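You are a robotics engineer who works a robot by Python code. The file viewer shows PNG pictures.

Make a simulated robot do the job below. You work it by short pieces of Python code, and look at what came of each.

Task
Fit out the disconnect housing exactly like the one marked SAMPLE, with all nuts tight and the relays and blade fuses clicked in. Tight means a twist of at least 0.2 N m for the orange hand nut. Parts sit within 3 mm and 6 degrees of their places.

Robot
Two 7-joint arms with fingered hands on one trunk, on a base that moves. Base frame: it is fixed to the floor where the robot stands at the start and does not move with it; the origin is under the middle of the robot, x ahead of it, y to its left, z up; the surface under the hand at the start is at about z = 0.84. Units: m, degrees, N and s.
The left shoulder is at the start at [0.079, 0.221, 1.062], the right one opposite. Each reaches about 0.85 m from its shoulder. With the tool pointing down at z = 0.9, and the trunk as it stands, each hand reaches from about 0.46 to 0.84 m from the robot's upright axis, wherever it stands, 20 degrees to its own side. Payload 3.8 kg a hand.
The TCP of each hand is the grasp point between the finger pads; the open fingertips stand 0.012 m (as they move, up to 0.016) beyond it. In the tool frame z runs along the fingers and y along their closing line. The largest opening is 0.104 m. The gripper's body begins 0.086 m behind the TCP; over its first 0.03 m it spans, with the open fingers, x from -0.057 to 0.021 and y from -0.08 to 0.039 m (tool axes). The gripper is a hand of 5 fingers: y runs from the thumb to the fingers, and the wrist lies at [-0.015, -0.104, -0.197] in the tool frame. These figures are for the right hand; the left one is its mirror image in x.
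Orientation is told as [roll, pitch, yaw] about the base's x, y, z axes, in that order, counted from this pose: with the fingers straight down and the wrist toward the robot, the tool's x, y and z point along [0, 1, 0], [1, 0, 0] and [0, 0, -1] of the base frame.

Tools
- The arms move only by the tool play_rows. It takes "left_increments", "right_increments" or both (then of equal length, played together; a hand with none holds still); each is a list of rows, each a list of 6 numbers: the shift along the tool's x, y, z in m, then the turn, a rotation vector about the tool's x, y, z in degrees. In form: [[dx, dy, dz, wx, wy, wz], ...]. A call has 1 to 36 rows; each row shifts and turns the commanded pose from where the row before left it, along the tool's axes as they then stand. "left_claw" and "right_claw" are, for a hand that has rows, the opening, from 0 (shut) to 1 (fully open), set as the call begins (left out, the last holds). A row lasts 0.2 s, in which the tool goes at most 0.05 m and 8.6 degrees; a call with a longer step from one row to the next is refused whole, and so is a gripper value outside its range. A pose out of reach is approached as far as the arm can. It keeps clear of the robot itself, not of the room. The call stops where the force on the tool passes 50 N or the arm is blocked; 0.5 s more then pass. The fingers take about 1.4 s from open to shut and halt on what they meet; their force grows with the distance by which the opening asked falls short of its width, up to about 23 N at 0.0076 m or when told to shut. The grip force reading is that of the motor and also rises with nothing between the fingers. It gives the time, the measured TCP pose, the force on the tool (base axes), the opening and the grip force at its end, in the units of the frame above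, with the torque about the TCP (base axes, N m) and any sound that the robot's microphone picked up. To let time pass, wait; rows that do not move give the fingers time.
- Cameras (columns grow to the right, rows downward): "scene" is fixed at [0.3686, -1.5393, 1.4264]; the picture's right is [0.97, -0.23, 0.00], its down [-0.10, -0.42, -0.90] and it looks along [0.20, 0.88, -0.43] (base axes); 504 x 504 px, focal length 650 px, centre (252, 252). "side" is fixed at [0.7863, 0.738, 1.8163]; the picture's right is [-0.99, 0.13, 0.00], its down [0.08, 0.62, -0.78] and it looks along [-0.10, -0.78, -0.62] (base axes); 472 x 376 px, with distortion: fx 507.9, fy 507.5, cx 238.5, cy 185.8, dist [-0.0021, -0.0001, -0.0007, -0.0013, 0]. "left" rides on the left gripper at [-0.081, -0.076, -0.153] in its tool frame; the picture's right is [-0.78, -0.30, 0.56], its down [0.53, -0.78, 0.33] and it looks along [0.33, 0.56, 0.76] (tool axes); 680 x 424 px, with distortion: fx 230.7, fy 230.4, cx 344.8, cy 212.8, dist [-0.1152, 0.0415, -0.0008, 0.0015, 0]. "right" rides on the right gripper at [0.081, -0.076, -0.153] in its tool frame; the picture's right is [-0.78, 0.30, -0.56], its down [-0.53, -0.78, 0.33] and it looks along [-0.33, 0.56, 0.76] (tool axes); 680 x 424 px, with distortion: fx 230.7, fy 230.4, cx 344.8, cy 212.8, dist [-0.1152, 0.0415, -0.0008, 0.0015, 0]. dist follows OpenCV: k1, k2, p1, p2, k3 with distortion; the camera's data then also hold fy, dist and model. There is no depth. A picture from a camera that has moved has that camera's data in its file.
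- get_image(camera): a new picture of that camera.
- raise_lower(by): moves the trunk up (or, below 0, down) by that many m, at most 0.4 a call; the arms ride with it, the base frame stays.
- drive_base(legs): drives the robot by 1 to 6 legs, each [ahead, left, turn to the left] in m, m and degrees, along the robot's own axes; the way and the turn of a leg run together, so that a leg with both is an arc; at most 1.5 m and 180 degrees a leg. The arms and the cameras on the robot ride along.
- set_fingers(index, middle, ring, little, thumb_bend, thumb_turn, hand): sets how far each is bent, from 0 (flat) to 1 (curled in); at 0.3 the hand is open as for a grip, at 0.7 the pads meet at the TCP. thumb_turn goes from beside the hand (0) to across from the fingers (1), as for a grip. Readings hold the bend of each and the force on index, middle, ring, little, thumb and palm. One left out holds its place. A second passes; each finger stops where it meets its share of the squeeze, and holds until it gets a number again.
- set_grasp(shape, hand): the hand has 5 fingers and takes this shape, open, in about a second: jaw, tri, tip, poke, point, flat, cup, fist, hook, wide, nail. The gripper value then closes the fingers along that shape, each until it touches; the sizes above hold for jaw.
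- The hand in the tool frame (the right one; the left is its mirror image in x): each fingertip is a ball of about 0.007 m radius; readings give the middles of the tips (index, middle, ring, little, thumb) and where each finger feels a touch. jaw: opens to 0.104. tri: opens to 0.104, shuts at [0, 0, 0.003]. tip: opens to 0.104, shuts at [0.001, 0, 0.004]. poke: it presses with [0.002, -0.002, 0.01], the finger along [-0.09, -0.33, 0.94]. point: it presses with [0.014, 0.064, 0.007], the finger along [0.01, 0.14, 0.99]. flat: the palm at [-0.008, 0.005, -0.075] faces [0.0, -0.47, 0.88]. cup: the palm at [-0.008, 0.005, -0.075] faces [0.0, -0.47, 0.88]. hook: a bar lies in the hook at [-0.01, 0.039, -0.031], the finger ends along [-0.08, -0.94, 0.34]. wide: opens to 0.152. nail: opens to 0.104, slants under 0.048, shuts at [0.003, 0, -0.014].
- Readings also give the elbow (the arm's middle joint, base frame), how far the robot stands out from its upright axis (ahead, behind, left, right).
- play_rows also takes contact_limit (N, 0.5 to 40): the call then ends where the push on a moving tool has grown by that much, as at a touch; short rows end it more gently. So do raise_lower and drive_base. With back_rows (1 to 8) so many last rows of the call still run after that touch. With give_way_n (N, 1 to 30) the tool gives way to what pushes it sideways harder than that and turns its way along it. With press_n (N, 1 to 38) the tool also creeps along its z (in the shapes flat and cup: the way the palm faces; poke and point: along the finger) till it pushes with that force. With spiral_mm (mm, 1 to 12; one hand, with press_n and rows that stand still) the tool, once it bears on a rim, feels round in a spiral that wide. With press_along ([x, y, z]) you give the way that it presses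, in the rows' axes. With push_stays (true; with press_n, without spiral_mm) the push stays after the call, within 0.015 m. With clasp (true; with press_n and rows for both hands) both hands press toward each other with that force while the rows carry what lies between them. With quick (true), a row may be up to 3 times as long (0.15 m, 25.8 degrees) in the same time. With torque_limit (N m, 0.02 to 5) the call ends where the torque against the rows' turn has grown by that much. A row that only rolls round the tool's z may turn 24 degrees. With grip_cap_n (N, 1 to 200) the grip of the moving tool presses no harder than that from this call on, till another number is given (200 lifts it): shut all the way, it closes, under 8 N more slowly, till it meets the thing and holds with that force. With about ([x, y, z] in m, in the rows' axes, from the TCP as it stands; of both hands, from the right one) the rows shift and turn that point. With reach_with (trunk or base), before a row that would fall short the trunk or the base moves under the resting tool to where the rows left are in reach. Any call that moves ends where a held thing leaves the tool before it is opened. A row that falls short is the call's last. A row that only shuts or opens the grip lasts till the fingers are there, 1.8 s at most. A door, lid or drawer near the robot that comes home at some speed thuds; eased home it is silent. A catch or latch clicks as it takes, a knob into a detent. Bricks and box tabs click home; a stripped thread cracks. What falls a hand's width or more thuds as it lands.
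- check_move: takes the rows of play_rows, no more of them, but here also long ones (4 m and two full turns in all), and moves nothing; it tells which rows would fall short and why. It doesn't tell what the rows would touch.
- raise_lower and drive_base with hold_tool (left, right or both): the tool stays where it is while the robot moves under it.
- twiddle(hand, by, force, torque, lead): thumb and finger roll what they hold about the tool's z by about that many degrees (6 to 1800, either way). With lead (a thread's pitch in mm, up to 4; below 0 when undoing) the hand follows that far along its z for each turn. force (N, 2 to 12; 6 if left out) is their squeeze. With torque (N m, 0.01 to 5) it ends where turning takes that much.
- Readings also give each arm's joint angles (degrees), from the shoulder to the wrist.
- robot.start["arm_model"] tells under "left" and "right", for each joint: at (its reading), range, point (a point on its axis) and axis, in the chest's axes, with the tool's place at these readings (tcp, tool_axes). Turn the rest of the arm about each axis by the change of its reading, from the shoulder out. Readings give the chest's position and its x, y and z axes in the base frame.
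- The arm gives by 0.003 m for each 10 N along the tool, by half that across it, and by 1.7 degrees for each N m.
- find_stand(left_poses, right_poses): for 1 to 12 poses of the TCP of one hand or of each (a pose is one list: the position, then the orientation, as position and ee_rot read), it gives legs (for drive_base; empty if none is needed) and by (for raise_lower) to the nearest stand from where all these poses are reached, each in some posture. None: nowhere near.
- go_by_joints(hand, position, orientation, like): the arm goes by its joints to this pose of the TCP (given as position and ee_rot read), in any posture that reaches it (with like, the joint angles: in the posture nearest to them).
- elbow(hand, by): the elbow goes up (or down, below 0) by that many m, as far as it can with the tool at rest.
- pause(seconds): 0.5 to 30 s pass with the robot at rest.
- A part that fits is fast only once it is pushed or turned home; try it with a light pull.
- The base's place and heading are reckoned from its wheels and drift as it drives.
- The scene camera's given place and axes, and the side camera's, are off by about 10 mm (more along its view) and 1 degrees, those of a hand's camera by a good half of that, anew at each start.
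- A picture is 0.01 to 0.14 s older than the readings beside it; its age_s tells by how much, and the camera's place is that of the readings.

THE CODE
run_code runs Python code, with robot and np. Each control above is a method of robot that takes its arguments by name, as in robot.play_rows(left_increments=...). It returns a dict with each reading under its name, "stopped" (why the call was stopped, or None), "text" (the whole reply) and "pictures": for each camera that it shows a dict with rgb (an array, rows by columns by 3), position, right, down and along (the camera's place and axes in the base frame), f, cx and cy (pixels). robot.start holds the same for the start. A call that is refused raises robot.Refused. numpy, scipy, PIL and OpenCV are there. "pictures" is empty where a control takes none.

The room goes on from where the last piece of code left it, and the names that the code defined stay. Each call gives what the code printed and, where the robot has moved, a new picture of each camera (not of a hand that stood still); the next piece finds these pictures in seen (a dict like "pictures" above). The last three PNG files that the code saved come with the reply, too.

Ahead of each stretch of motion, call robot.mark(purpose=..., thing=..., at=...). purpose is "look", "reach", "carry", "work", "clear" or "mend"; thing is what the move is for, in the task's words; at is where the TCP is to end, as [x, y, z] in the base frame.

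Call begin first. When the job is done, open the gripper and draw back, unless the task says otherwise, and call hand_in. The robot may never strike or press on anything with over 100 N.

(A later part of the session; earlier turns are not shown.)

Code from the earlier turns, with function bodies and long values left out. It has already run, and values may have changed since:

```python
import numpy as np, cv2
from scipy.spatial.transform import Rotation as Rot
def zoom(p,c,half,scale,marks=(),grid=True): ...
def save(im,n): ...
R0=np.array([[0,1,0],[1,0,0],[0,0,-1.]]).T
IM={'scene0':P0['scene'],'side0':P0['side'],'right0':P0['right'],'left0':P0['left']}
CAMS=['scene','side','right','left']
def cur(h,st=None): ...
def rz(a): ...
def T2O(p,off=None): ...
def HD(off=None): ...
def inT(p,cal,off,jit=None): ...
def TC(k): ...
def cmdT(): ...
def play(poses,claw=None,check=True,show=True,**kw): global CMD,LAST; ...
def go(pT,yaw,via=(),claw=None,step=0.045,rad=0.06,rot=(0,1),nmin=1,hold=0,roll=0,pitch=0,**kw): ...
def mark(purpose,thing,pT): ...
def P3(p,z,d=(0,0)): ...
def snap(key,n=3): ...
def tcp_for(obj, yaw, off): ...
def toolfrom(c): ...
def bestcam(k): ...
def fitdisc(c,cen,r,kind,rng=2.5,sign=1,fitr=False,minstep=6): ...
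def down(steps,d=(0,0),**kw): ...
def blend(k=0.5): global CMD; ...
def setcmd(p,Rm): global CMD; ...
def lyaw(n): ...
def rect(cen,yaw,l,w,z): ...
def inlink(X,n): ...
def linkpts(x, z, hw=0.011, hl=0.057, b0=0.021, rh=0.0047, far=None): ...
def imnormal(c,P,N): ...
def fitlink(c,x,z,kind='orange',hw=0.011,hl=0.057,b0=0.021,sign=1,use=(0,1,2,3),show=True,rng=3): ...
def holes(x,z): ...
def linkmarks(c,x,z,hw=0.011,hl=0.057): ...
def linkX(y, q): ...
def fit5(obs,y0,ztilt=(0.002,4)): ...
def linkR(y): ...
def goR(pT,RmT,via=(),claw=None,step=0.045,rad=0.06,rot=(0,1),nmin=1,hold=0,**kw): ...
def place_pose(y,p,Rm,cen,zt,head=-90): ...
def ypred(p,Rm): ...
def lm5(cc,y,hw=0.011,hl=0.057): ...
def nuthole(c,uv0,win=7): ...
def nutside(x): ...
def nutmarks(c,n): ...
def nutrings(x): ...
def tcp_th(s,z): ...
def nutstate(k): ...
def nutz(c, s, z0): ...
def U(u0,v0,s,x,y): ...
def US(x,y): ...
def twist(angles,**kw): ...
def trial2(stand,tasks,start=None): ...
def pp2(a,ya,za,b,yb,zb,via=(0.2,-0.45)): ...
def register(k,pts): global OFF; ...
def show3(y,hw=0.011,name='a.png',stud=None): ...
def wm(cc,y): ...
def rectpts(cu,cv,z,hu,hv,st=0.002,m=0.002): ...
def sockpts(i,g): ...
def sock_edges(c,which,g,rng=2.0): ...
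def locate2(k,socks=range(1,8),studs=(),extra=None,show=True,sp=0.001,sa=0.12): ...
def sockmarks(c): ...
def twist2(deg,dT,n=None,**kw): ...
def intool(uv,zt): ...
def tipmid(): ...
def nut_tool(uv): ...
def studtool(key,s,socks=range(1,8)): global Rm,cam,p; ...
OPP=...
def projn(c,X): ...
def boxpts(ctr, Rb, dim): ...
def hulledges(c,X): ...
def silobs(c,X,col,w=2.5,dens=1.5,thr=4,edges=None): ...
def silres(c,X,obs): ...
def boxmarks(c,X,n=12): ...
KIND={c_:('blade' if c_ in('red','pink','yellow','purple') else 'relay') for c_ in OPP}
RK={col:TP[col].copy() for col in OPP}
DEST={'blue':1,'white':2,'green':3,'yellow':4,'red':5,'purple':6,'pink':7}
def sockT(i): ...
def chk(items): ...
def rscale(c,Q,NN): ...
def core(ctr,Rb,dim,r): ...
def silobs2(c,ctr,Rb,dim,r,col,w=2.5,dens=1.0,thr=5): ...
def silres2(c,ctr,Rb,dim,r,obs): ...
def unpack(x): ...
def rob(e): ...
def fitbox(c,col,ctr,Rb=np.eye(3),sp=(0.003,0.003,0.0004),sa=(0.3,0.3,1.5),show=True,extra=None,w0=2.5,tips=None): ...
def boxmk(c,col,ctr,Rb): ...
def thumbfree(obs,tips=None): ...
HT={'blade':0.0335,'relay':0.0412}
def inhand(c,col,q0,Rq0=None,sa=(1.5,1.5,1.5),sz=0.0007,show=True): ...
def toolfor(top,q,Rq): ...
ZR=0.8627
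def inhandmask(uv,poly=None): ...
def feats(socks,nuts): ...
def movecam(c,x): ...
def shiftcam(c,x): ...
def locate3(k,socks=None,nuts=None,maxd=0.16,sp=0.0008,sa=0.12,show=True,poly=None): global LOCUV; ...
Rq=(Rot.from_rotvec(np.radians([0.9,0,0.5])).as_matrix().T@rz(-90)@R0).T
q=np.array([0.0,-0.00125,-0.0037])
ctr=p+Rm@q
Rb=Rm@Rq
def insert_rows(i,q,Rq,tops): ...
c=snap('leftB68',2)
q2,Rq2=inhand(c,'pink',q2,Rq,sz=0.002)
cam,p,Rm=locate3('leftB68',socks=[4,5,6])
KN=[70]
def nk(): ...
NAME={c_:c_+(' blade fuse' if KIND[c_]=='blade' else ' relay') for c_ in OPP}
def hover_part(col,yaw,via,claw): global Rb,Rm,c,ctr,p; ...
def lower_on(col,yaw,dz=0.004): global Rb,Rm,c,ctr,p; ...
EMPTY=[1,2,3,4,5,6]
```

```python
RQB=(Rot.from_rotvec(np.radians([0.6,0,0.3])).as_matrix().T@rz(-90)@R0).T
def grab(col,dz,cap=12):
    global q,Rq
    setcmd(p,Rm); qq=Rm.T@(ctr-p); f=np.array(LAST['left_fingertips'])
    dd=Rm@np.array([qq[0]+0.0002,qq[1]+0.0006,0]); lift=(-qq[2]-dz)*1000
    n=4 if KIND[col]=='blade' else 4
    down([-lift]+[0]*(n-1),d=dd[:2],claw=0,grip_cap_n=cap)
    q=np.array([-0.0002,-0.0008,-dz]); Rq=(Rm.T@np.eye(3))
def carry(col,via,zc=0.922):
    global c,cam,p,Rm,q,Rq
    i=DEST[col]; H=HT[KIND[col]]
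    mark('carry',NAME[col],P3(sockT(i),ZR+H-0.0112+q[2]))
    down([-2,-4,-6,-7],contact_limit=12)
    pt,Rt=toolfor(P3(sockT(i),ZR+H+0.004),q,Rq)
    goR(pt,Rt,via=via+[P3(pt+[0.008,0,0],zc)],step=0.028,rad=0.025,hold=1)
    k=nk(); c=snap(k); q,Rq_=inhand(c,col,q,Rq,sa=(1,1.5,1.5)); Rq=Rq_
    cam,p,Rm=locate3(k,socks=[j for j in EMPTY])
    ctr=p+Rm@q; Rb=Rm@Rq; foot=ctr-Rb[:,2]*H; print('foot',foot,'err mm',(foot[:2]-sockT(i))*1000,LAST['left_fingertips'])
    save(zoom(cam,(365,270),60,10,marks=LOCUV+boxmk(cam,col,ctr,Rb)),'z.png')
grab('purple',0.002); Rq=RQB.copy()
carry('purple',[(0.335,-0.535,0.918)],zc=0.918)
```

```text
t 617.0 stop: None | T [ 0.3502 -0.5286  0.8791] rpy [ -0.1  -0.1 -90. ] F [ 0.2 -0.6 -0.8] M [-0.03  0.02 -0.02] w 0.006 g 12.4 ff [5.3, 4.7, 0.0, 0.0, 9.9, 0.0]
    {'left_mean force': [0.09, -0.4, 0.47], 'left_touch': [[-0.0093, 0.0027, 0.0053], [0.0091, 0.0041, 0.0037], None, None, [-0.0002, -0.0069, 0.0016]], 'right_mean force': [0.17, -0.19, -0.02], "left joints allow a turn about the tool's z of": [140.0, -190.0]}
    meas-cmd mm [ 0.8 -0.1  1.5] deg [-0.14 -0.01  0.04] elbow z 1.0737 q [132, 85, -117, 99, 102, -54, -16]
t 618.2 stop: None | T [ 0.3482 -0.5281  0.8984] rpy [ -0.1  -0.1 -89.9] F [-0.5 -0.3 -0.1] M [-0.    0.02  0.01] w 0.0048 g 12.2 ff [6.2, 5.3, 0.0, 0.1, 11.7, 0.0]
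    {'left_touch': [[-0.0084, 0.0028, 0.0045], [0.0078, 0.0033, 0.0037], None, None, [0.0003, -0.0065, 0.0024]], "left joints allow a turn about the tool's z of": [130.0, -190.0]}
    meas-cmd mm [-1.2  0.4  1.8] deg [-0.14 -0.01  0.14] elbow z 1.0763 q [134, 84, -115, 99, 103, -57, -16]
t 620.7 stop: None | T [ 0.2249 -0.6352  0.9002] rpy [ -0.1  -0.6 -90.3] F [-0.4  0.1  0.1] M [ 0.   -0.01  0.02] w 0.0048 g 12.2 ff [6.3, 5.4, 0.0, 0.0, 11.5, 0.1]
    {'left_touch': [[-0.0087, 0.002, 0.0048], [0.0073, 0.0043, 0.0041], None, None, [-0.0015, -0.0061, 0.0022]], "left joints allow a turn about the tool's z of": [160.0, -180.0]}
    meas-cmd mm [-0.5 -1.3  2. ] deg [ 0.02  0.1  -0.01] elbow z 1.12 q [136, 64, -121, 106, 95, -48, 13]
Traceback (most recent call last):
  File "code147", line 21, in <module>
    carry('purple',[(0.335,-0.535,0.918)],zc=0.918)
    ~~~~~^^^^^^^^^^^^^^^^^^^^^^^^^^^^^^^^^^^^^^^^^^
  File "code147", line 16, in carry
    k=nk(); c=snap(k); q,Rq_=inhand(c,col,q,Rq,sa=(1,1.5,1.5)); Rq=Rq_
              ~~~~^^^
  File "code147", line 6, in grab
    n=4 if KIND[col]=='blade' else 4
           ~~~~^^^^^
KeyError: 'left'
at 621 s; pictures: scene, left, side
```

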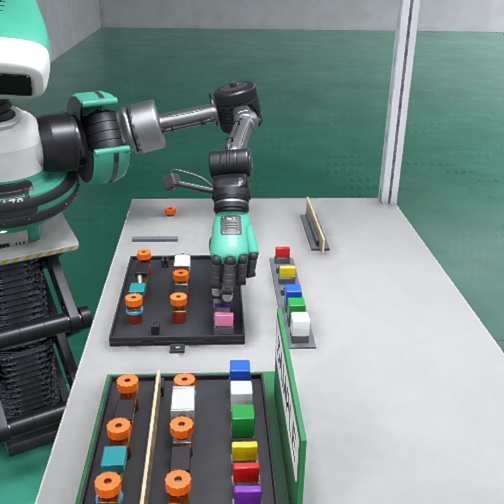

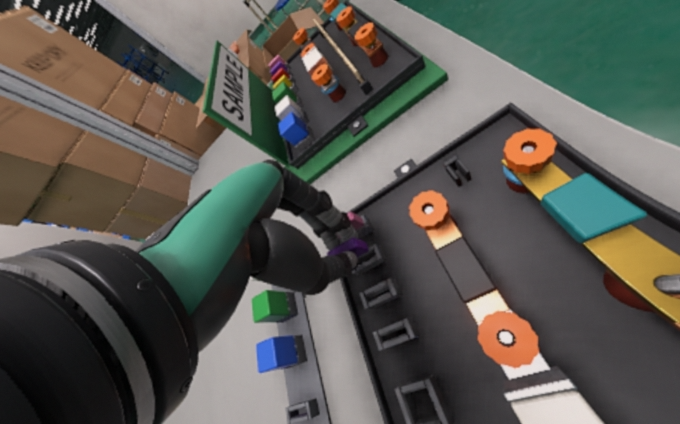

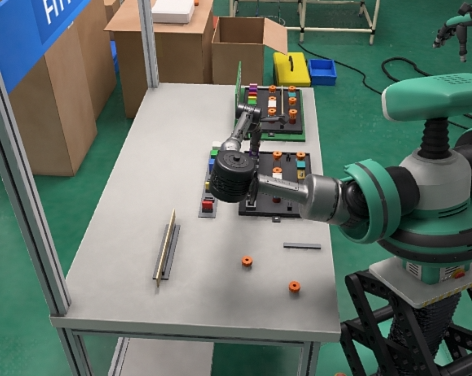

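```python
import dis
close_on=grab
dis.dis(snap)
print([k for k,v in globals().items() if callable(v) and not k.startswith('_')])
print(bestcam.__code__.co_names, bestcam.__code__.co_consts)
k0='leftB72'; print({k:(type(v).__name__,np.shape(v)) for k,v in CAMS[k0].items()} if k0 in CAMS else None)
```

```text
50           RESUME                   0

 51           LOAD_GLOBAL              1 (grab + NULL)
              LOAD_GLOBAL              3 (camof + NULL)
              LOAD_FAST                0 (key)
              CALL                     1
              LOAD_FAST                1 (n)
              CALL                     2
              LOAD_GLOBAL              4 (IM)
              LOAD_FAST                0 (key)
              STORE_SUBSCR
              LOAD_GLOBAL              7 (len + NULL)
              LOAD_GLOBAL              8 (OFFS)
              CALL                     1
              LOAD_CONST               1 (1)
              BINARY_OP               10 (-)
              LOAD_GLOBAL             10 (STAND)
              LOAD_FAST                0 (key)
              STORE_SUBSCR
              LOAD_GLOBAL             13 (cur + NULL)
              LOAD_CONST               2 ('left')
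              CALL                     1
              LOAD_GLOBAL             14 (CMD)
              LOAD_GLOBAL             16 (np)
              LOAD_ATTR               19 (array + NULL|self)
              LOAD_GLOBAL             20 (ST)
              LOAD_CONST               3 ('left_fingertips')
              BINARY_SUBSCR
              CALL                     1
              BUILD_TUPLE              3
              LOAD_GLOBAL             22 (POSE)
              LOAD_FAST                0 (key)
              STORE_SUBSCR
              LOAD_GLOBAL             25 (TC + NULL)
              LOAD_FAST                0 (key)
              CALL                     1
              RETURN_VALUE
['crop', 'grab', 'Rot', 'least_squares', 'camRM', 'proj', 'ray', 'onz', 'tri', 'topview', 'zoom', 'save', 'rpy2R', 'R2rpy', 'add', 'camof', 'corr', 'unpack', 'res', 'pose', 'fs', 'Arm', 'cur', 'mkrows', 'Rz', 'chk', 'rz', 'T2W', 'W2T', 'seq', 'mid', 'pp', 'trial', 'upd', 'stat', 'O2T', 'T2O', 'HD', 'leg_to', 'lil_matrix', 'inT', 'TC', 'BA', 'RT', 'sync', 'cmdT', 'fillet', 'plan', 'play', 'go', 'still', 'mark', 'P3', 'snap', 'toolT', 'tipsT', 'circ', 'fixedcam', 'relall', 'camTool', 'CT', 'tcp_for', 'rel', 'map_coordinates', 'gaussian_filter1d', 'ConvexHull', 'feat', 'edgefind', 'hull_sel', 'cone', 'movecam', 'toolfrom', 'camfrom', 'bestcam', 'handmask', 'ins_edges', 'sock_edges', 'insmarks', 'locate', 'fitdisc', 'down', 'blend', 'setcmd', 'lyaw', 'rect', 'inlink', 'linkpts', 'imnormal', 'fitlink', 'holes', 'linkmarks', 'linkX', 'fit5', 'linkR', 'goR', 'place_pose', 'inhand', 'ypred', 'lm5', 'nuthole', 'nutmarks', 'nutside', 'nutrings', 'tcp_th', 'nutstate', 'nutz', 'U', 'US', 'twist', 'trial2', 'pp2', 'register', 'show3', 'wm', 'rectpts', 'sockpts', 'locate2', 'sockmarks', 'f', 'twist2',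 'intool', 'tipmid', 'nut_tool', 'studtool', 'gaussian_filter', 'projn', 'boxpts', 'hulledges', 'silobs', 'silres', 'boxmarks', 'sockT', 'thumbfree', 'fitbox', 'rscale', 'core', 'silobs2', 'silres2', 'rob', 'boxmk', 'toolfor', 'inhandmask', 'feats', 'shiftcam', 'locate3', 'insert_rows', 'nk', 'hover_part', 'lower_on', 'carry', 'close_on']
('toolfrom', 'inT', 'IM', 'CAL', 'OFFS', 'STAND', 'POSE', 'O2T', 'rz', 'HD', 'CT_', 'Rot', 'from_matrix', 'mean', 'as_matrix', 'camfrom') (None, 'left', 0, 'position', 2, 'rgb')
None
at 621 s; pictures: none, as the robot has not moved
```

```python
print({k:(type(v).__name__,np.shape(v),getattr(v,'dtype','')) for k,v in IM['leftB72'].items()}, IM['leftB72'].get('sd'))
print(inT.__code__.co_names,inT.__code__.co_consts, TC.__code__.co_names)
def grab(name,n=3):
    ps=[robot.get_image(camera=name)['pictures'][name] for i in range(n)]
    o=dict(ps[-1]); A_=np.array([x['rgb'] for x in ps],float)
    o['rgb']=np.clip(A_.mean(0)+0.5,0,255).astype(IM['leftB72']['rgb'].dtype); o['sd']=A_.std(0).mean()
    for k in('position','right','down','along'): o[k]=np.mean([x[k] for x in ps],0)
    return o
def check_hover(col):
    global c,cam,p,Rm,q,Rq
    i=DEST[col]; H=HT[KIND[col]]
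    k=nk(); c=snap(k); q,Rq=inhand(c,col,q,Rq,sa=(1,1.5,1.5) if KIND[col]=='blade' else (1.5,1.5,1.5))
    cam,p,Rm=locate3(k,socks=[j for j in EMPTY])
    ctr=p+Rm@q; Rb=Rm@Rq; foot=ctr-Rb[:,2]*H; print('foot',foot,'err mm',(foot[:2]-sockT(i))*1000,LAST['left_fingertips'])
    save(zoom(cam,(365,270),60,10,marks=LOCUV+boxmk(cam,col,ctr,Rb)),'z.png')
def carry(col,via,zc=0.922,lift=(-2,-4,-6,-7)):
    i=DEST[col]; H=HT[KIND[col]]
    mark('carry',NAME[col],P3(sockT(i),ZR+H-0.0112+q[2]))
    down(list(lift),contact_limit=12)
    pt,Rt=toolfor(P3(sockT(i),ZR+H+0.004),q,Rq)
    goR(pt,Rt,via=via+[P3(pt+[0.008,0,0],zc)],step=0.028,rad=0.025,hold=1)
    check_hover(col)
check_hover('purple')
```

```text
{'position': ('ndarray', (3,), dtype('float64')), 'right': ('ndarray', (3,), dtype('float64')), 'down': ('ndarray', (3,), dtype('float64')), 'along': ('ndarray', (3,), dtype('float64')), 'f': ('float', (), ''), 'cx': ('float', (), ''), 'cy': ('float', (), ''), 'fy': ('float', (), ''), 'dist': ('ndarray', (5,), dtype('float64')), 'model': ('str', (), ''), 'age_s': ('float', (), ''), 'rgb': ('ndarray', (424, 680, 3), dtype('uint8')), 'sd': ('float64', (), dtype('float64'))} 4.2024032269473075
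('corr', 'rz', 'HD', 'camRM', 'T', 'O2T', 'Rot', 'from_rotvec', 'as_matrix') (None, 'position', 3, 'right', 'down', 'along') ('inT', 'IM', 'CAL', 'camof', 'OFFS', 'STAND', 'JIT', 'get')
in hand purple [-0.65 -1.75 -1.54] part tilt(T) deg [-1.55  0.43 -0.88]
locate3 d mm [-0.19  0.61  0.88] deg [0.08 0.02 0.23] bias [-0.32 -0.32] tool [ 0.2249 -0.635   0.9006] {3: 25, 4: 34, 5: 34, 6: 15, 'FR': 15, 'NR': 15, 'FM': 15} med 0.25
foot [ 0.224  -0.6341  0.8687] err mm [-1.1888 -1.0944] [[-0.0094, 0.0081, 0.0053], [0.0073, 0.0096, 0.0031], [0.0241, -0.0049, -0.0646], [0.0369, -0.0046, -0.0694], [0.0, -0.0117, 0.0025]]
at 621 s; pictures: z.png
```

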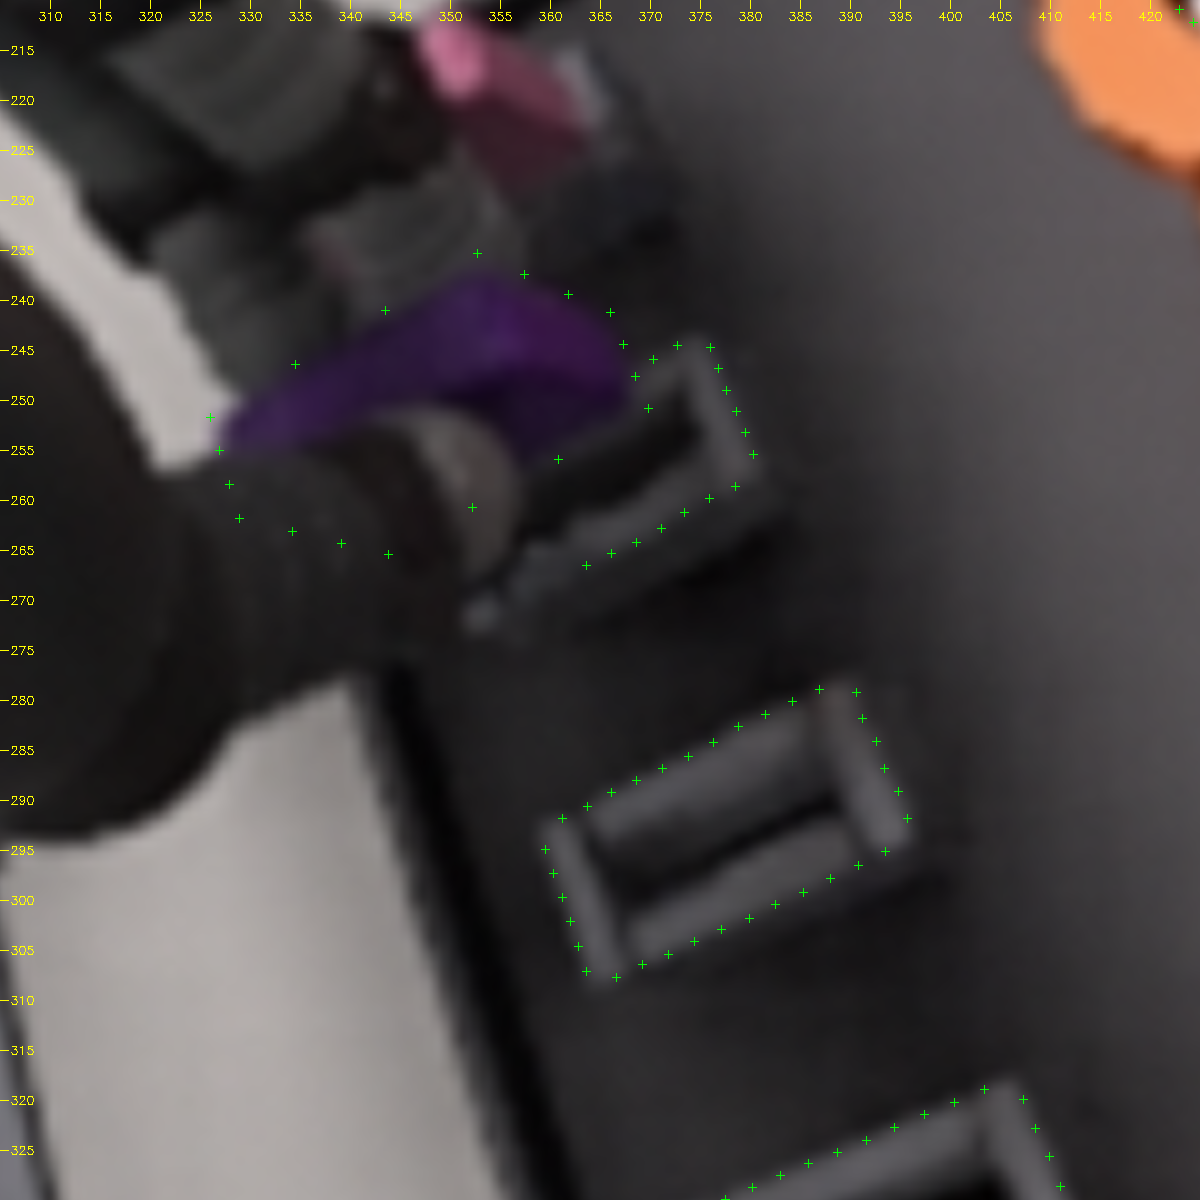

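```python
def aimpose(col,z):
    pt,Rt=toolfor(P3(sockT(DEST[col])+[-0.0005,0.0002],z),q,Rq); return (T2O(pt),rz(HD())@Rt)
def seatz(col): return ZR+HT[KIND[col]]-0.0104
def look_top(col,sz=0.002):
    global c,cam,p,Rm
    k=nk(); c=snap(k,2); q2,Rq2=inhand(c,col,q,Rq,sz=sz); cam,p,Rm=locate3(k,socks=[j for j in EMPTY if j!=DEST[col]]); t=p+Rm@q2; print('top',t,'seat',seatz(col)); return t
def enter(col):
    setcmd(p,Rm); mark('work',NAME[col],P3(sockT(DEST[col]),seatz(col)+q[2]))
    zt=ZR+HT[KIND[col]]
    return play([aimpose(col,zt+d_*0.001) for d_ in (3.5,1.5,0,-1.3,-2.6,-3.9,-5.2)],contact_limit=5)
# halve the estimated tilt
Rb=Rm@Rq; Rq=Rm.T@Rot.from_rotvec(Rot.from_matrix(Rb).as_rotvec()*0.55).as_matrix()
r=enter('purple'); t=look_top('purple')
```

```text
t 622.3 stop: None | T [ 0.2251 -0.6336  0.892 ] rpy [  0.4   0.  -89.8] F [-0.5  0.2  4.3] M [-0.03  0.01 -0.03] w 0.0047 g 11.9 ff [7.6, 5.1, 0.0, 0.0, 12.2, 0.0]
    {'left_touch': [[-0.0085, 0.0037, 0.0059], [0.0099, 0.0028, 0.0041], None, None, [-0.0015, -0.0078, 0.0027]], "left joints allow a turn about the tool's z of": [160.0, -180.0]}
    meas-cmd mm [-0.3  0.9  2.5] deg [-0.38 -0.18 -0.06] elbow z 1.1182 q [136, 64, -122, 106, 93, -48, 14]
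in hand purple [-0.73 -1.95 -1.53] part tilt(T) deg [-1.98 -0.05  1.19]
locate3 d mm [-0.22  0.15  0.74] deg [ 0.06 -0.01  0.21] bias [-0.3  -0.31] tool [ 0.226  -0.6335  0.8924] {3: 23, 4: 34, 5: 34, 'FR': 15, 'NR': 15, 'FM': 15} med 0.3
top [ 0.2252 -0.6316  0.8939] seat 0.8858
at 622 s; pictures: scene, left, side
```

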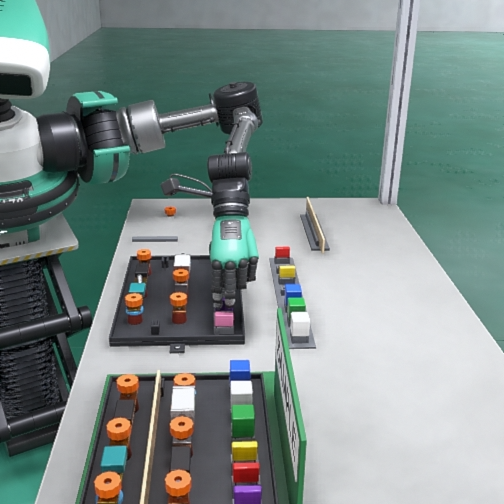

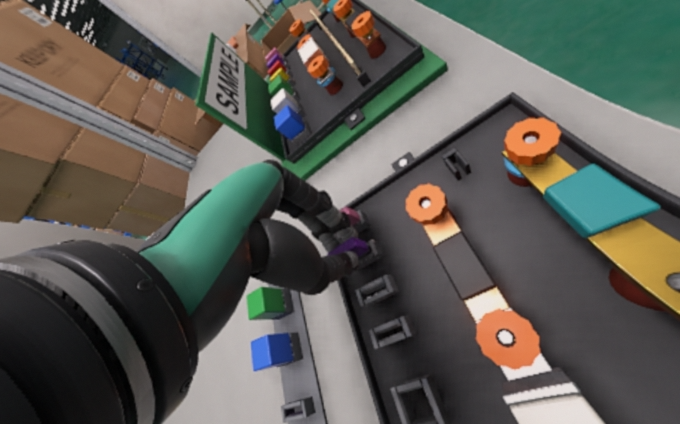

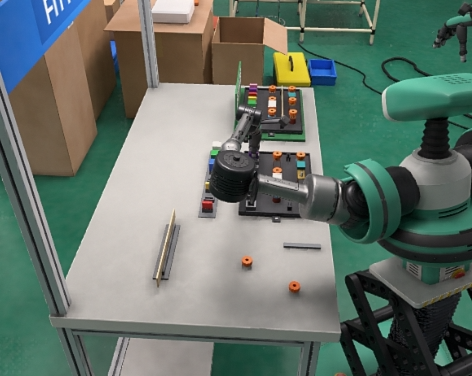

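```python
def push(col,t,lim=22,over=9.0):
    d=sockT(DEST[col])+[-0.0005,0.0002]-t[:2]; d=np.clip(d*0.8,-0.0012,0.0012)
    f0=LAST['left_ft_force'][2]
    tot=(t[2]-seatz(col))*1000+over-0.6*max(f0,0); n=int(np.ceil(tot/1.3))
    r=down([0]+[tot/n]*n,d=d,claw=0,grip_cap_n=200,contact_limit=lim-f0)
    return r
r=push('purple',t); t=look_top('purple')
```

```text
t 625.4 stop: None | T [ 0.2244 -0.6353  0.8842] rpy [  0.6  -0.4 -89.7] F [ 0.5  0.6 13.9] M [-0.01 -0.06  0.08] w 0.0029 g 22.2 ff [16.3, 13.9, 0.1, 0.0, 27.8, 0.0]
    {'left_touch': [[-0.0125, 0.0017, 0.0041], [0.0116, 0.0036, 0.0037], None, None, [-0.0009, -0.007, 0.0037]], "left joints allow a turn about the tool's z of": [160.0, -180.0], 'heard': 'snap'}
    meas-cmd mm [-0.5  0.2  9.3] deg [-0.81 -0.31  0.04] elbow z 1.1165 q [134, 64, -122, 106, 92, -46, 15]
in hand purple [-0.65 -2.54 -2.49] part tilt(T) deg [-0.77 -0.18 -1.42]
locate3 d mm [0.64 0.23 0.28] deg [0.04 0.03 0.21] bias [-0.28 -0.36] tool [ 0.2254 -0.6352  0.8834] {3: 20, 4: 34, 5: 34, 'FR': 15, 'NR': 15, 'FM': 15} med 0.31
top [ 0.2247 -0.6327  0.8858] seat 0.8858
at 625 s; pictures: scene, left, side
```

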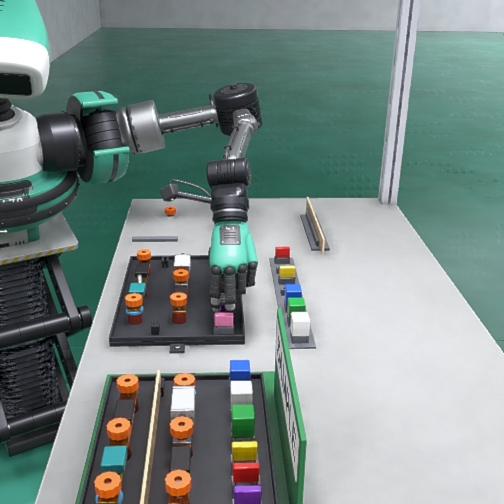

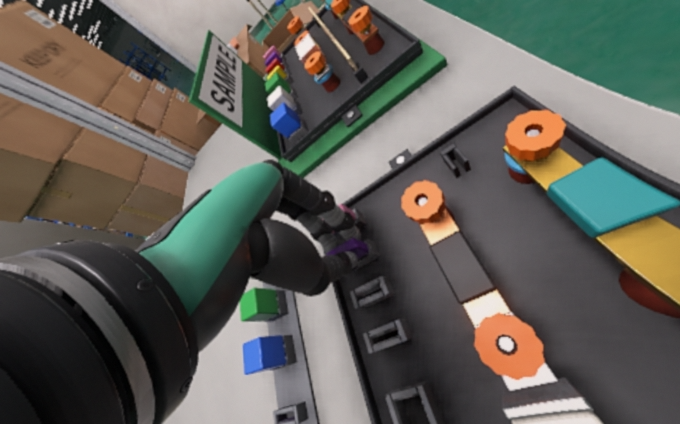

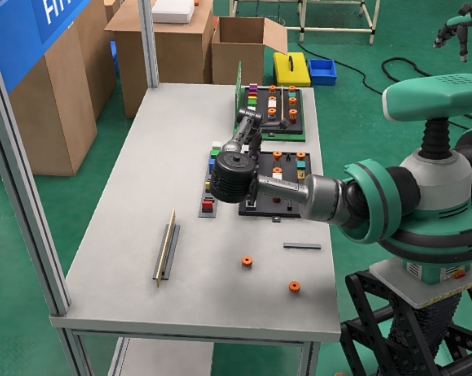

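```python
def pulltest(col):
    f0=LAST['left_ft_force'][2]; up=f0*0.66+2.8
    r=down([-up*0.3,-up*0.3,-up*0.25,-up*0.15,0,0]); t=look_top(col)
    ok=LAST['left_ft_force'][2]<-1.2 and t[2]<seatz(col)+0.0015 and 'heard' not in r
    print('HOLDS' if ok else 'CHECK'); return ok
def release(col,claw,d=(0,0.0015)):
    setcmd(p,Rm); mark('clear',NAME[col],P3(sockT(DEST[col]),0.92))
    down([1.5,0,-3,-8,-11],d=d,claw=claw)
    EMPTY.remove(DEST[col])
if pulltest('purple'):
    release('purple',0.13)
    hover_part('red',-90,[(0.235,-0.62,0.92)],0.21)
    lower_on('red',-90,dz=0.0025)
```

```text
t 626.7 stop: None | T [ 0.2243 -0.6337  0.8829] rpy [  0.2   0.4 -89.9] F [-2.4 -1.7 -3.8] M [-0.04 -0.01 -0.06] w 0.003 g 23.0 ff [12.6, 9.7, 0.0, 0.0, 21.3, 0.0]
    {'left_mean force': [-2.74, -0.48, -3.98], 'left_touch': [[-0.007, 0.0032, 0.0041], [0.0112, 0.0034, 0.0041], None, None, [-0.0001, -0.0072, 0.0016]], 'right_mean force': [0.07, -0.39, -0.26], "left joints allow a turn about the tool's z of": [160.0, -180.0]}
    meas-cmd mm [-0.7  1.8 -4. ] deg [ 0.05 -0.04 -0.16] elbow z 1.1165 q [134, 64, -121, 106, 92, -47, 14]
in hand purple [ 0.08 -2.36 -2.06] part tilt(T) deg [-0.76 -0.48 -0.56]
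locate3 d mm [-0.23 -0.64  1.53] deg [0.07 0.01 0.22] bias [-0.29 -0.23] tool [ 0.2245 -0.6347  0.8846] {3: 21, 4: 34, 5: 33, 'FR': 13, 'NR': 14, 'FM': 15} med 0.36
top [ 0.2246 -0.6324  0.8866] seat 0.8858
HOLDS
t 628.2 stop: None | T [ 0.2244 -0.6317  0.9074] rpy [  0.4   0.2 -89.8] F [ 0.4 -0.   0.7] M [ 0.01  0.02 -0.01] w 0.0165 g 0.1 ff [0.0, 0.1, 0.0, 0.0, 0.0, 0.0]
    {"left joints allow a turn about the tool's z of": [140.0, -180.0]}
    meas-cmd mm [-0.1  1.5  2.3] deg [-0.26 -0.04 -0.12] elbow z 1.1209 q [136, 64, -119, 106, 94, -50, 14]
t 630.8 stop: None | T [ 0.352  -0.3925  0.8956] rpy [ -0.2  -0.1 -90.3] F [ 0.3 -0.2  1.2] M [-0.03  0.01 -0.01] w 0.0209 g 0.1 ff [0.1, 0.0, 0.0, 0.0, 0.0, 0.1]
    {"left joints allow a turn about the tool's z of": [150.0, -120.0]}
    meas-cmd mm [1.8 0.4 0.3] deg [-0.07  0.21 -0.31] elbow z 0.9941 q [146, 112, -116, 111, 97, -74, -26]
fit red n 64 d mm [ 1.87 -0.09  0.03] deg [-0.05  0.03  0.57] med 0.1 ctr [ 0.3519 -0.3933  0.8798]
t 631.8 stop: None | T [ 0.3502 -0.3934  0.8779] rpy [ -0.1  -0.1 -89.8] F [-0.  -0.5 -0.8] M [0.02 0.02 0.  ] w 0.0209 g 0.0 ff [0.1, 0.0, 0.0, 0.0, 0.0, 0.0]
    {"left joints allow a turn about the tool's z of": [150.0, -180.0]}
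    meas-cmd mm [-1.9 -0.4  0.6] deg [-0.08  0.11  0.19] elbow z 0.9964 q [144, 113, -117, 112, 96, -71, -26]
fit red n 62 d mm [-1.53  0.31 -0.11] deg [-0.16  0.01  1.07] med 0.11 ctr [ 0.3503 -0.393   0.8797]
in tool [ 0.17 -0.28 -3.18] [[-0.008, 0.0181, 0.0039], [0.0089, 0.0175, 0.0038], [0.025, -0.0069, -0.055], [0.0355, -0.0078, -0.0622], [0.0007, -0.019, 0.0034]]
at 632 s; pictures: scene, left, side, z.png
```

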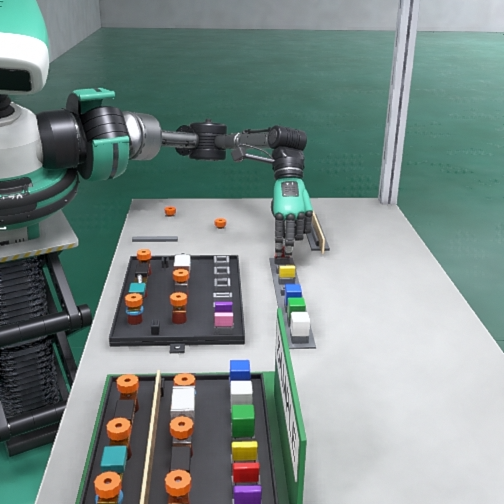

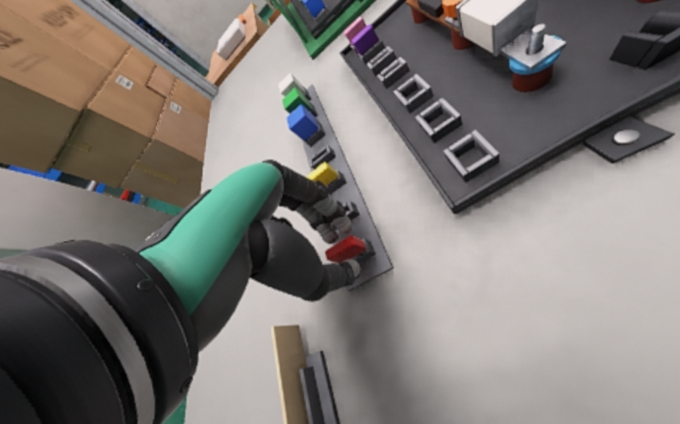

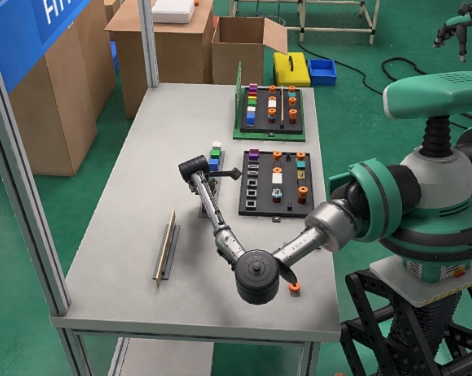

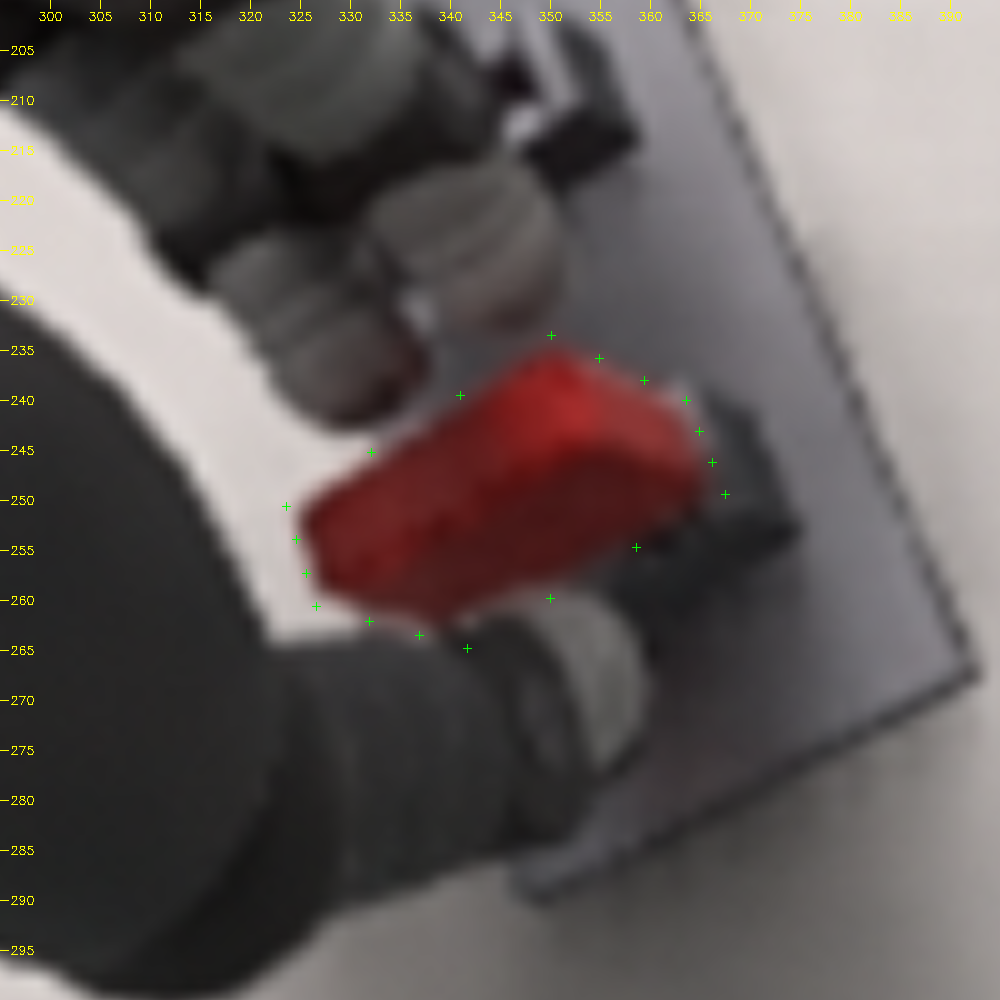

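```python
close_on('red',0.0025); Rq=(rz(-90)@R0).T@np.eye(3)
carry('red',[(0.335,-0.405,0.918)],zc=0.918)
```

```text
t 633.5 stop: None | T [ 0.3507 -0.3918  0.8778] rpy [ -0.1  -0.1 -89.8] F [-0.3 -0.1 -0.1] M [-0.02  0.02  0.01] w 0.0051 g 12.0 ff [6.0, 5.7, 0.0, 0.0, 11.5, 0.0]
    {'left_mean force': [0.06, -0.15, -0.01], 'left_touch': [[-0.0097, 0.0062, 0.0032], [0.0094, 0.005, 0.0035], None, None, [0.0005, -0.0045, 0.0032]], 'right_mean force': [-0.03, -0.07, -0.04], "left joints allow a turn about the tool's z of": [150.0, -180.0]}
    meas-cmd mm [0.1 1.7 0.6] deg [-0.01  0.09 -0.03] elbow z 0.998 q [144, 113, -117, 112, 96, -71, -26]
t 634.8 stop: None | T [ 0.3506 -0.3941  0.8973] rpy [ -0.1  -0.1 -89.8] F [-0.5  0.2 -0.4] M [ 0.01  0.   -0.04] w 0.005 g 12.0 ff [5.9, 5.9, 0.1, 0.0, 11.7, 0.0]
    {'left_touch': [[-0.0086, 0.0064, 0.0041], [0.0088, 0.0053, 0.0045], None, None, [0.0008, -0.0037, 0.0024]], "left joints allow a turn about the tool's z of": [150.0, -120.0]}
    meas-cmd mm [ 0.1 -0.5  1.1] deg [-0.01  0.09 -0.03] elbow z 0.9991 q [144, 112, -114, 112, 97, -74, -25]
t 637.6 stop: None | T [ 0.2248 -0.598   0.901 ] rpy [ -0.    0.2 -90.2] F [ 0.6 -0.7  0. ] M [ 0.01  0.01 -0.03] w 0.005 g 12.3 ff [5.9, 5.9, 0.0, 0.1, 11.7, 0.0]
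    {'left_touch': [[-0.0083, 0.0061, 0.0033], [0.0093, 0.0058, 0.0042], None, None, [0.0004, -0.0037, 0.0031]], "left joints allow a turn about the tool's z of": [170.0, -170.0]}
    meas-cmd mm [-0.6  0.8  3.3] deg [ 0.2  -0.03 -0.21] elbow z 1.1097 q [134, 72, -118, 112, 91, -51, 12]
in hand red [-0.61  0.45 -2.15] part tilt(T) deg [ 0.45  0.38 -0.04]
locate3 d mm [-0.57 -0.22  0.92] deg [0.09 0.01 0.18] bias [-0.36 -0.02] tool [ 0.2248 -0.5984  0.9013] {2: 16, 3: 40, 4: 34, 5: 14, 'FR': 15, 'NR': 15, 'FM': 15} med 0.26
foot [ 0.224  -0.5986  0.8699] err mm [-1.2157 -0.6018] [[-0.009, 0.0107, 0.0046], [0.0093, 0.0105, 0.0038], [0.0257, -0.0048, -0.0673], [0.0363, -0.0052, -0.0705], [0.0, -0.0089, 0.0036]]
at 638 s; pictures: scene, left, side, z.png
```

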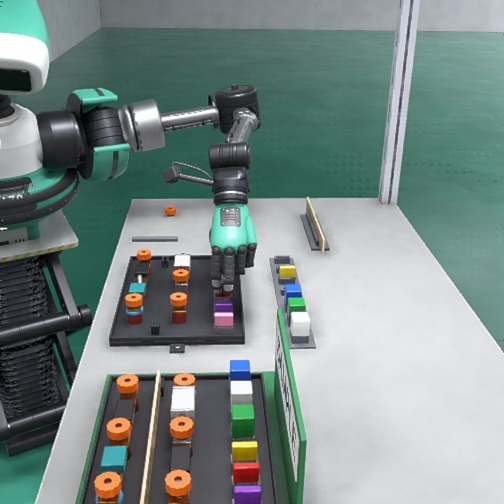

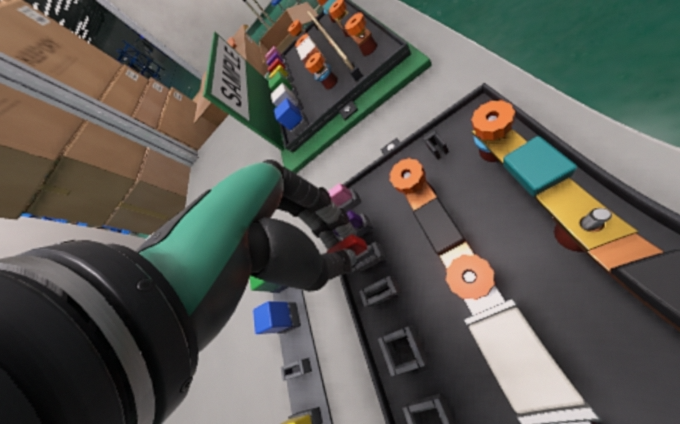

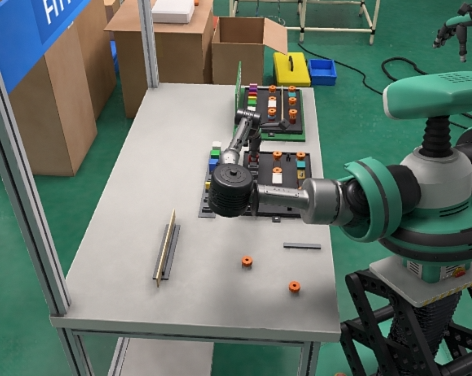

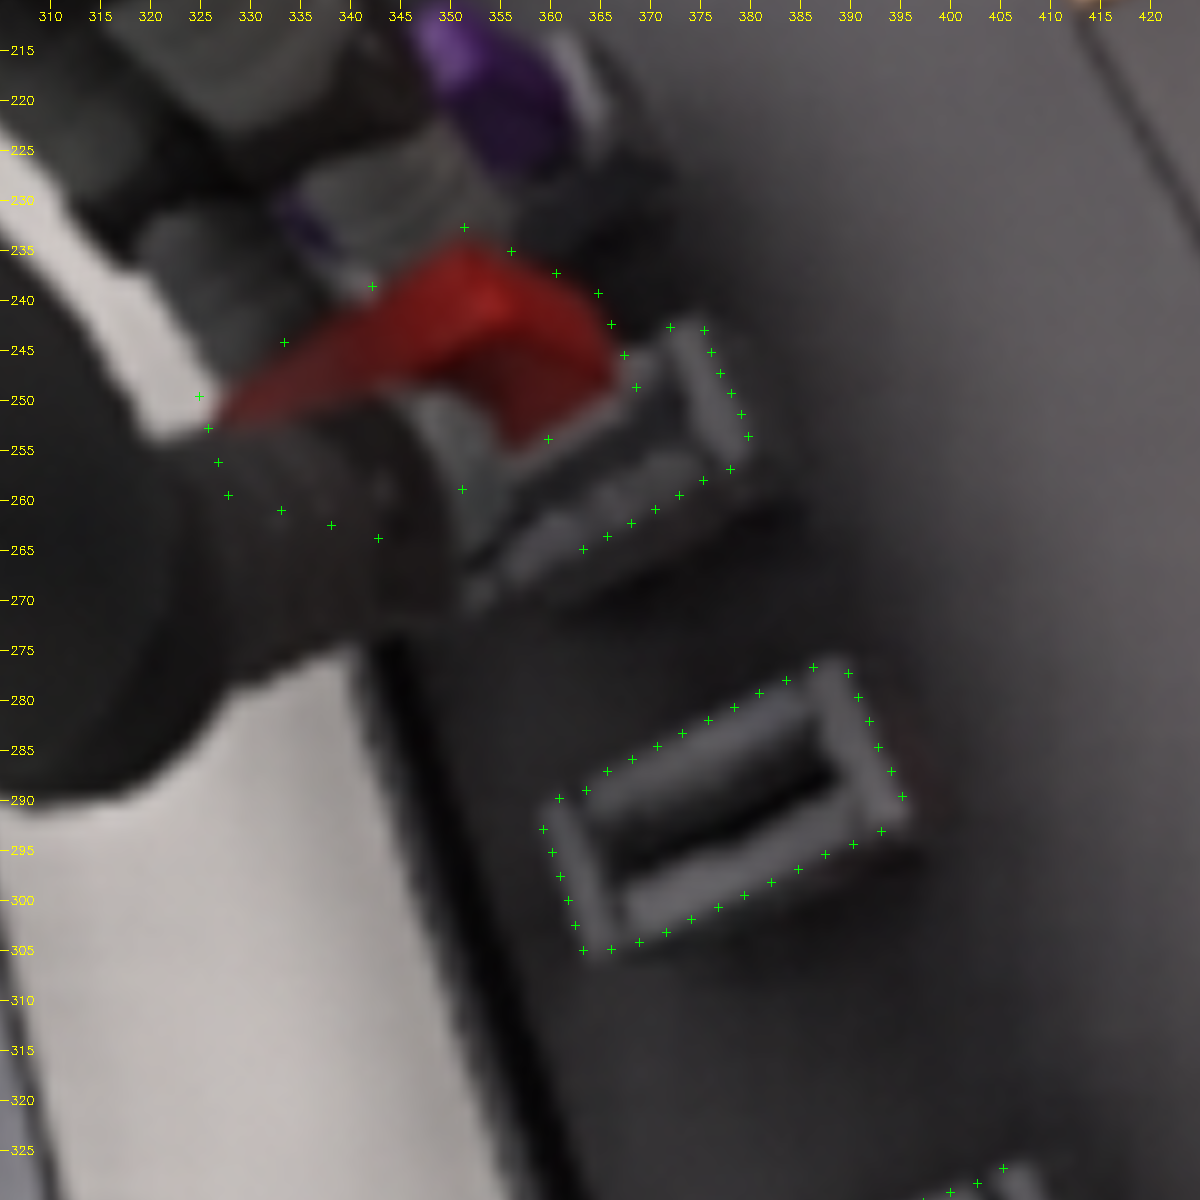

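```python
def push(col,t,lim=22,over=9.0,cap=19):
    d=sockT(DEST[col])+[-0.0005,0.0002]-t[:2]; d=np.clip(d*0.8,-0.0012,0.0012)
    f0=LAST['left_ft_force'][2]
    tot=(t[2]-seatz(col))*1000+over-0.6*max(f0,0); n=int(np.ceil(tot/1.3))
    return down([0]+[tot/n]*n,d=d,claw=0,grip_cap_n=cap,contact_limit=lim-f0)
def fit_in(col,**kw):
    enter(col); t=look_top(col)
    if t[2]>seatz(col)+0.0095 or np.abs(t[:2]-sockT(DEST[col])).max()>0.0022: print('NOT IN'); return False
    r=push(col,t,**kw); t=look_top(col)
    return r.get('heard')=='snap' and t[2]<seatz(col)+0.0012
ok=fit_in('red'); print(ok)
```

```text
t 640.0 stop: stopped in row 7 (left hand): the force on the tool changed by as much as was asked; the commanded pose now lies on the row's line, as far along as the tool got | T [ 0.225  -0.5976  0.8897] rpy [  0.5  -0.5 -90.3] F [-0.4  0.   1.3] M [0.   0.04 0.05] w 0.0051 g 12.2 ff [6.2, 5.7, 0.0, 0.0, 12.3, 0.1]
    {'left_touch': [[-0.0082, 0.0048, 0.0043], [0.0091, 0.0048, 0.0033], None, None, [-0.0001, -0.0051, 0.0028]], "left joints allow a turn about the tool's z of": [170.0, -170.0], 'stopped in row 7 (left hand)': "the force on the tool changed by as much as was asked; the commanded pose now lies on the row's line, as far along as the tool got"}
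    meas-cmd mm [-0.3 -0.2  0.8] deg [-0.35 -0.2   0.01] elbow z 1.1019 q [133, 72, -118, 112, 89, -50, 13]
in hand red [-0.46  0.07 -2.34] part tilt(T) deg [ 0.64 -0.49  0.35]
locate3 d mm [-0.2  -0.16  1.46] deg [0.1  0.04 0.23] bias [-0.36  0.1 ] tool [ 0.2251 -0.5982  0.8912] {2: 12, 3: 40, 4: 34, 'FR': 13, 'NR': 11, 'FM': 15} med 0.31
top [ 0.2246 -0.5983  0.8935] seat 0.8858
t 642.9 stop: None | T [ 0.2242 -0.5979  0.8836] rpy [  0.5  -0.9 -90.2] F [-2.6  1.2 11.2] M [-0.04  0.04 -0.02] w 0.0049 g 18.9 ff [9.9, 11.8, 0.1, 0.0, 21.1, 0.0]
    {'left_touch': [[-0.0091, 0.0048, 0.0035], [0.0097, 0.0047, 0.0041], None, None, [-0.0003, -0.0044, 0.0033]], "left joints allow a turn about the tool's z of": [170.0, -160.0], 'heard': 'snap'}
    meas-cmd mm [-0.8 -0.7  9.8] deg [-0.39  0.06  0.1 ] elbow z 1.1001 q [132, 73, -118, 113, 88, -48, 13]
in hand red [-0.38  0.   -2.99] part tilt(T) deg [-0.58  0.06  0.74]
locate3 d mm [ 0.48 -0.46  0.61] deg [ 0.06 -0.01  0.16] bias [-0.34  0.14] tool [ 0.225  -0.5982  0.883 ] {2: 12, 3: 39, 4: 34, 'FR': 15, 'NR': 13, 'FM': 15} med 0.28
top [ 0.2246 -0.5982  0.886 ] seat 0.8858
True
at 643 s; pictures: scene, left, side
```

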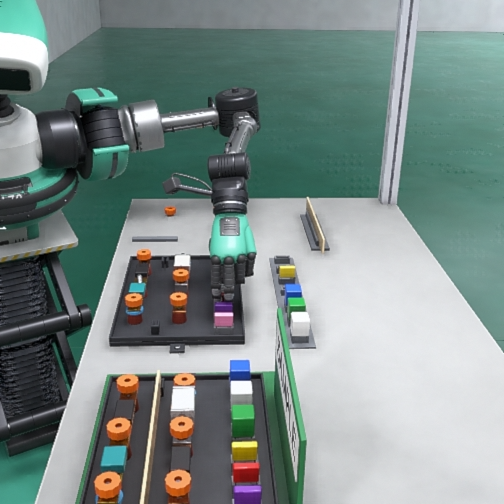

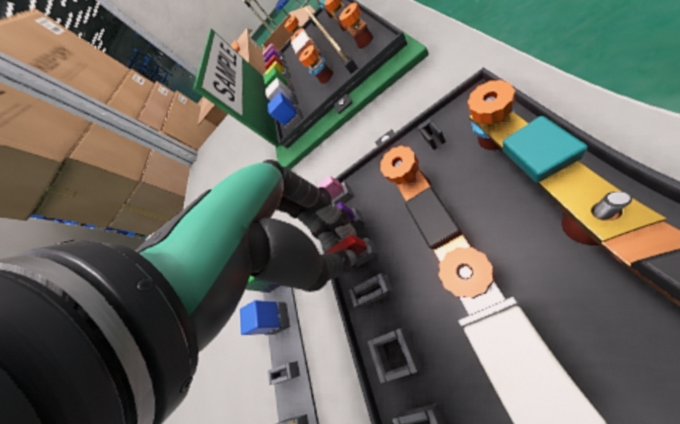

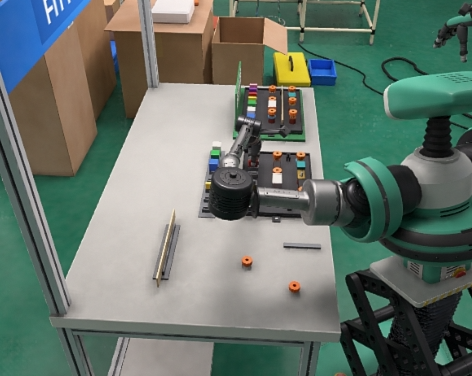

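```python
def pulltest(col):
    # undo the arm's give, then 2.5 mm more
    pm=cur('left')[0] if False else None
    f0=LAST['left_ft_force'][2]; up=max(f0*0.66,(p[2]-cmdT()[0][2])*1000)+2.6
    r=down([-up*0.3,-up*0.3,-up*0.25,-up*0.15,0,0]); t=look_top(col)
    ok=min(LAST['left_ft_force'][2],r.get('left_mean force',[0,0,0])[2])<-1.2 and t[2]<seatz(col)+0.0015 and 'heard' not in r
    print('HOLDS' if ok else 'CHECK'); return ok
if pulltest('red'):
    release('red',0.13)
    hover_part('yellow',-90,[(0.235,-0.59,0.918)],0.21)
    lower_on('yellow',-90,dz=0.0025)
```

```text
t 644.2 stop: None | T [ 0.2248 -0.5967  0.8839] rpy [  0.3  -0.2 -90.5] F [-2.8 -1.6 -3.5] M [-0.04  0.01  0.  ] w 0.0042 g 18.6 ff [10.0, 8.4, 0.0, 0.0, 17.3, 0.1]
    {'left_mean force': [-2.68, -1.06, -4.25], 'left_touch': [[-0.0081, 0.0044, 0.0036], [0.0102, 0.0052, 0.0044], None, None, [0.0002, -0.0051, 0.0033]], 'right_mean force': [-0.11, 0.12, 0.1], "left joints allow a turn about the tool's z of": [170.0, -170.0]}
    meas-cmd mm [-0.2  0.5 -1.7] deg [ 0.33  0.15 -0.2 ] elbow z 1.0994 q [132, 73, -118, 113, 88, -49, 13]
in hand red [-0.56 -0.28 -2.29] part tilt(T) deg [-0.78  0.18  1.22]
locate3 d mm [ 0.24 -0.01  0.13] deg [ 0.09 -0.    0.31] bias [-0.34 -0.23] tool [ 0.2252 -0.5978  0.884 ] {2: 13, 3: 39, 4: 34, 'FR': 15, 'NR': 15, 'FM': 15} med 0.33
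top [ 0.2247 -0.5975  0.8863] seat 0.8858
HOLDS
t 645.7 stop: None | T [ 0.2258 -0.5946  0.9066] rpy [  0.4  -0.5 -90.3] F [-0.1 -0.3 -0.6] M [ 0.01  0.02 -0.02] w 0.014 g 0.2 ff [0.0, 0.1, 0.0, 0.0, 0.0, 0.0]
    {"left joints allow a turn about the tool's z of": [170.0, -170.0]}
    meas-cmd mm [0.6 1.7 2.1] deg [-0.31  0.02 -0.11] elbow z 1.1042 q [133, 73, -116, 113, 90, -52, 12]
t 647.7 stop: None | T [ 0.3538 -0.4824  0.8959] rpy [ -0.2  -0.1 -90.4] F [-0.4 -0.5 -0.7] M [-0.01 -0.01  0.  ] w 0.0216 g 0.1 ff [0.0, 0.0, 0.0, 0.0, 0.0, 0.0]
    {"left joints allow a turn about the tool's z of": [150.0, -190.0]}
    meas-cmd mm [3.6 0.5 0.6] deg [-0.07  0.21 -0.41] elbow z 1.0585 q [130, 93, -110, 104, 102, -61, -20]
fit yellow n 64 d mm [-1.22  0.41  0.  ] deg [-0.02  0.04  0.38] med 0.08 ctr [ 0.3488 -0.4828  0.8798]
t 648.8 stop: None | T [ 0.3487 -0.4823  0.8798] rpy [ -0.1   0.1 -89.8] F [0.2 0.1 0.3] M [-0.    0.02 -0.01] w 0.0216 g 0.1 ff [0.0, 0.1, 0.0, 0.0, 0.0, 0.1]
    {"left joints allow a turn about the tool's z of": [150.0, -190.0]}
    meas-cmd mm [-0.3  0.2  2.5] deg [0.11 0.08 0.19] elbow z 1.054 q [128, 94, -111, 105, 100, -58, -19]
fit yellow n 61 d mm [ 0.01 -0.09  0.04] deg [-0.09 -0.    1.02] med 0.1 ctr [ 0.3488 -0.4829  0.8798]
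in tool [ 0.54  0.79 -1.69] [[-0.0078, 0.0179, 0.0048], [0.0096, 0.0176, 0.0045], [0.025, -0.0066, -0.0548], [0.0372, -0.0081, -0.0618], [-0.0009, -0.0192, 0.0027]]
at 649 s; pictures: scene, left, side, z.png
```

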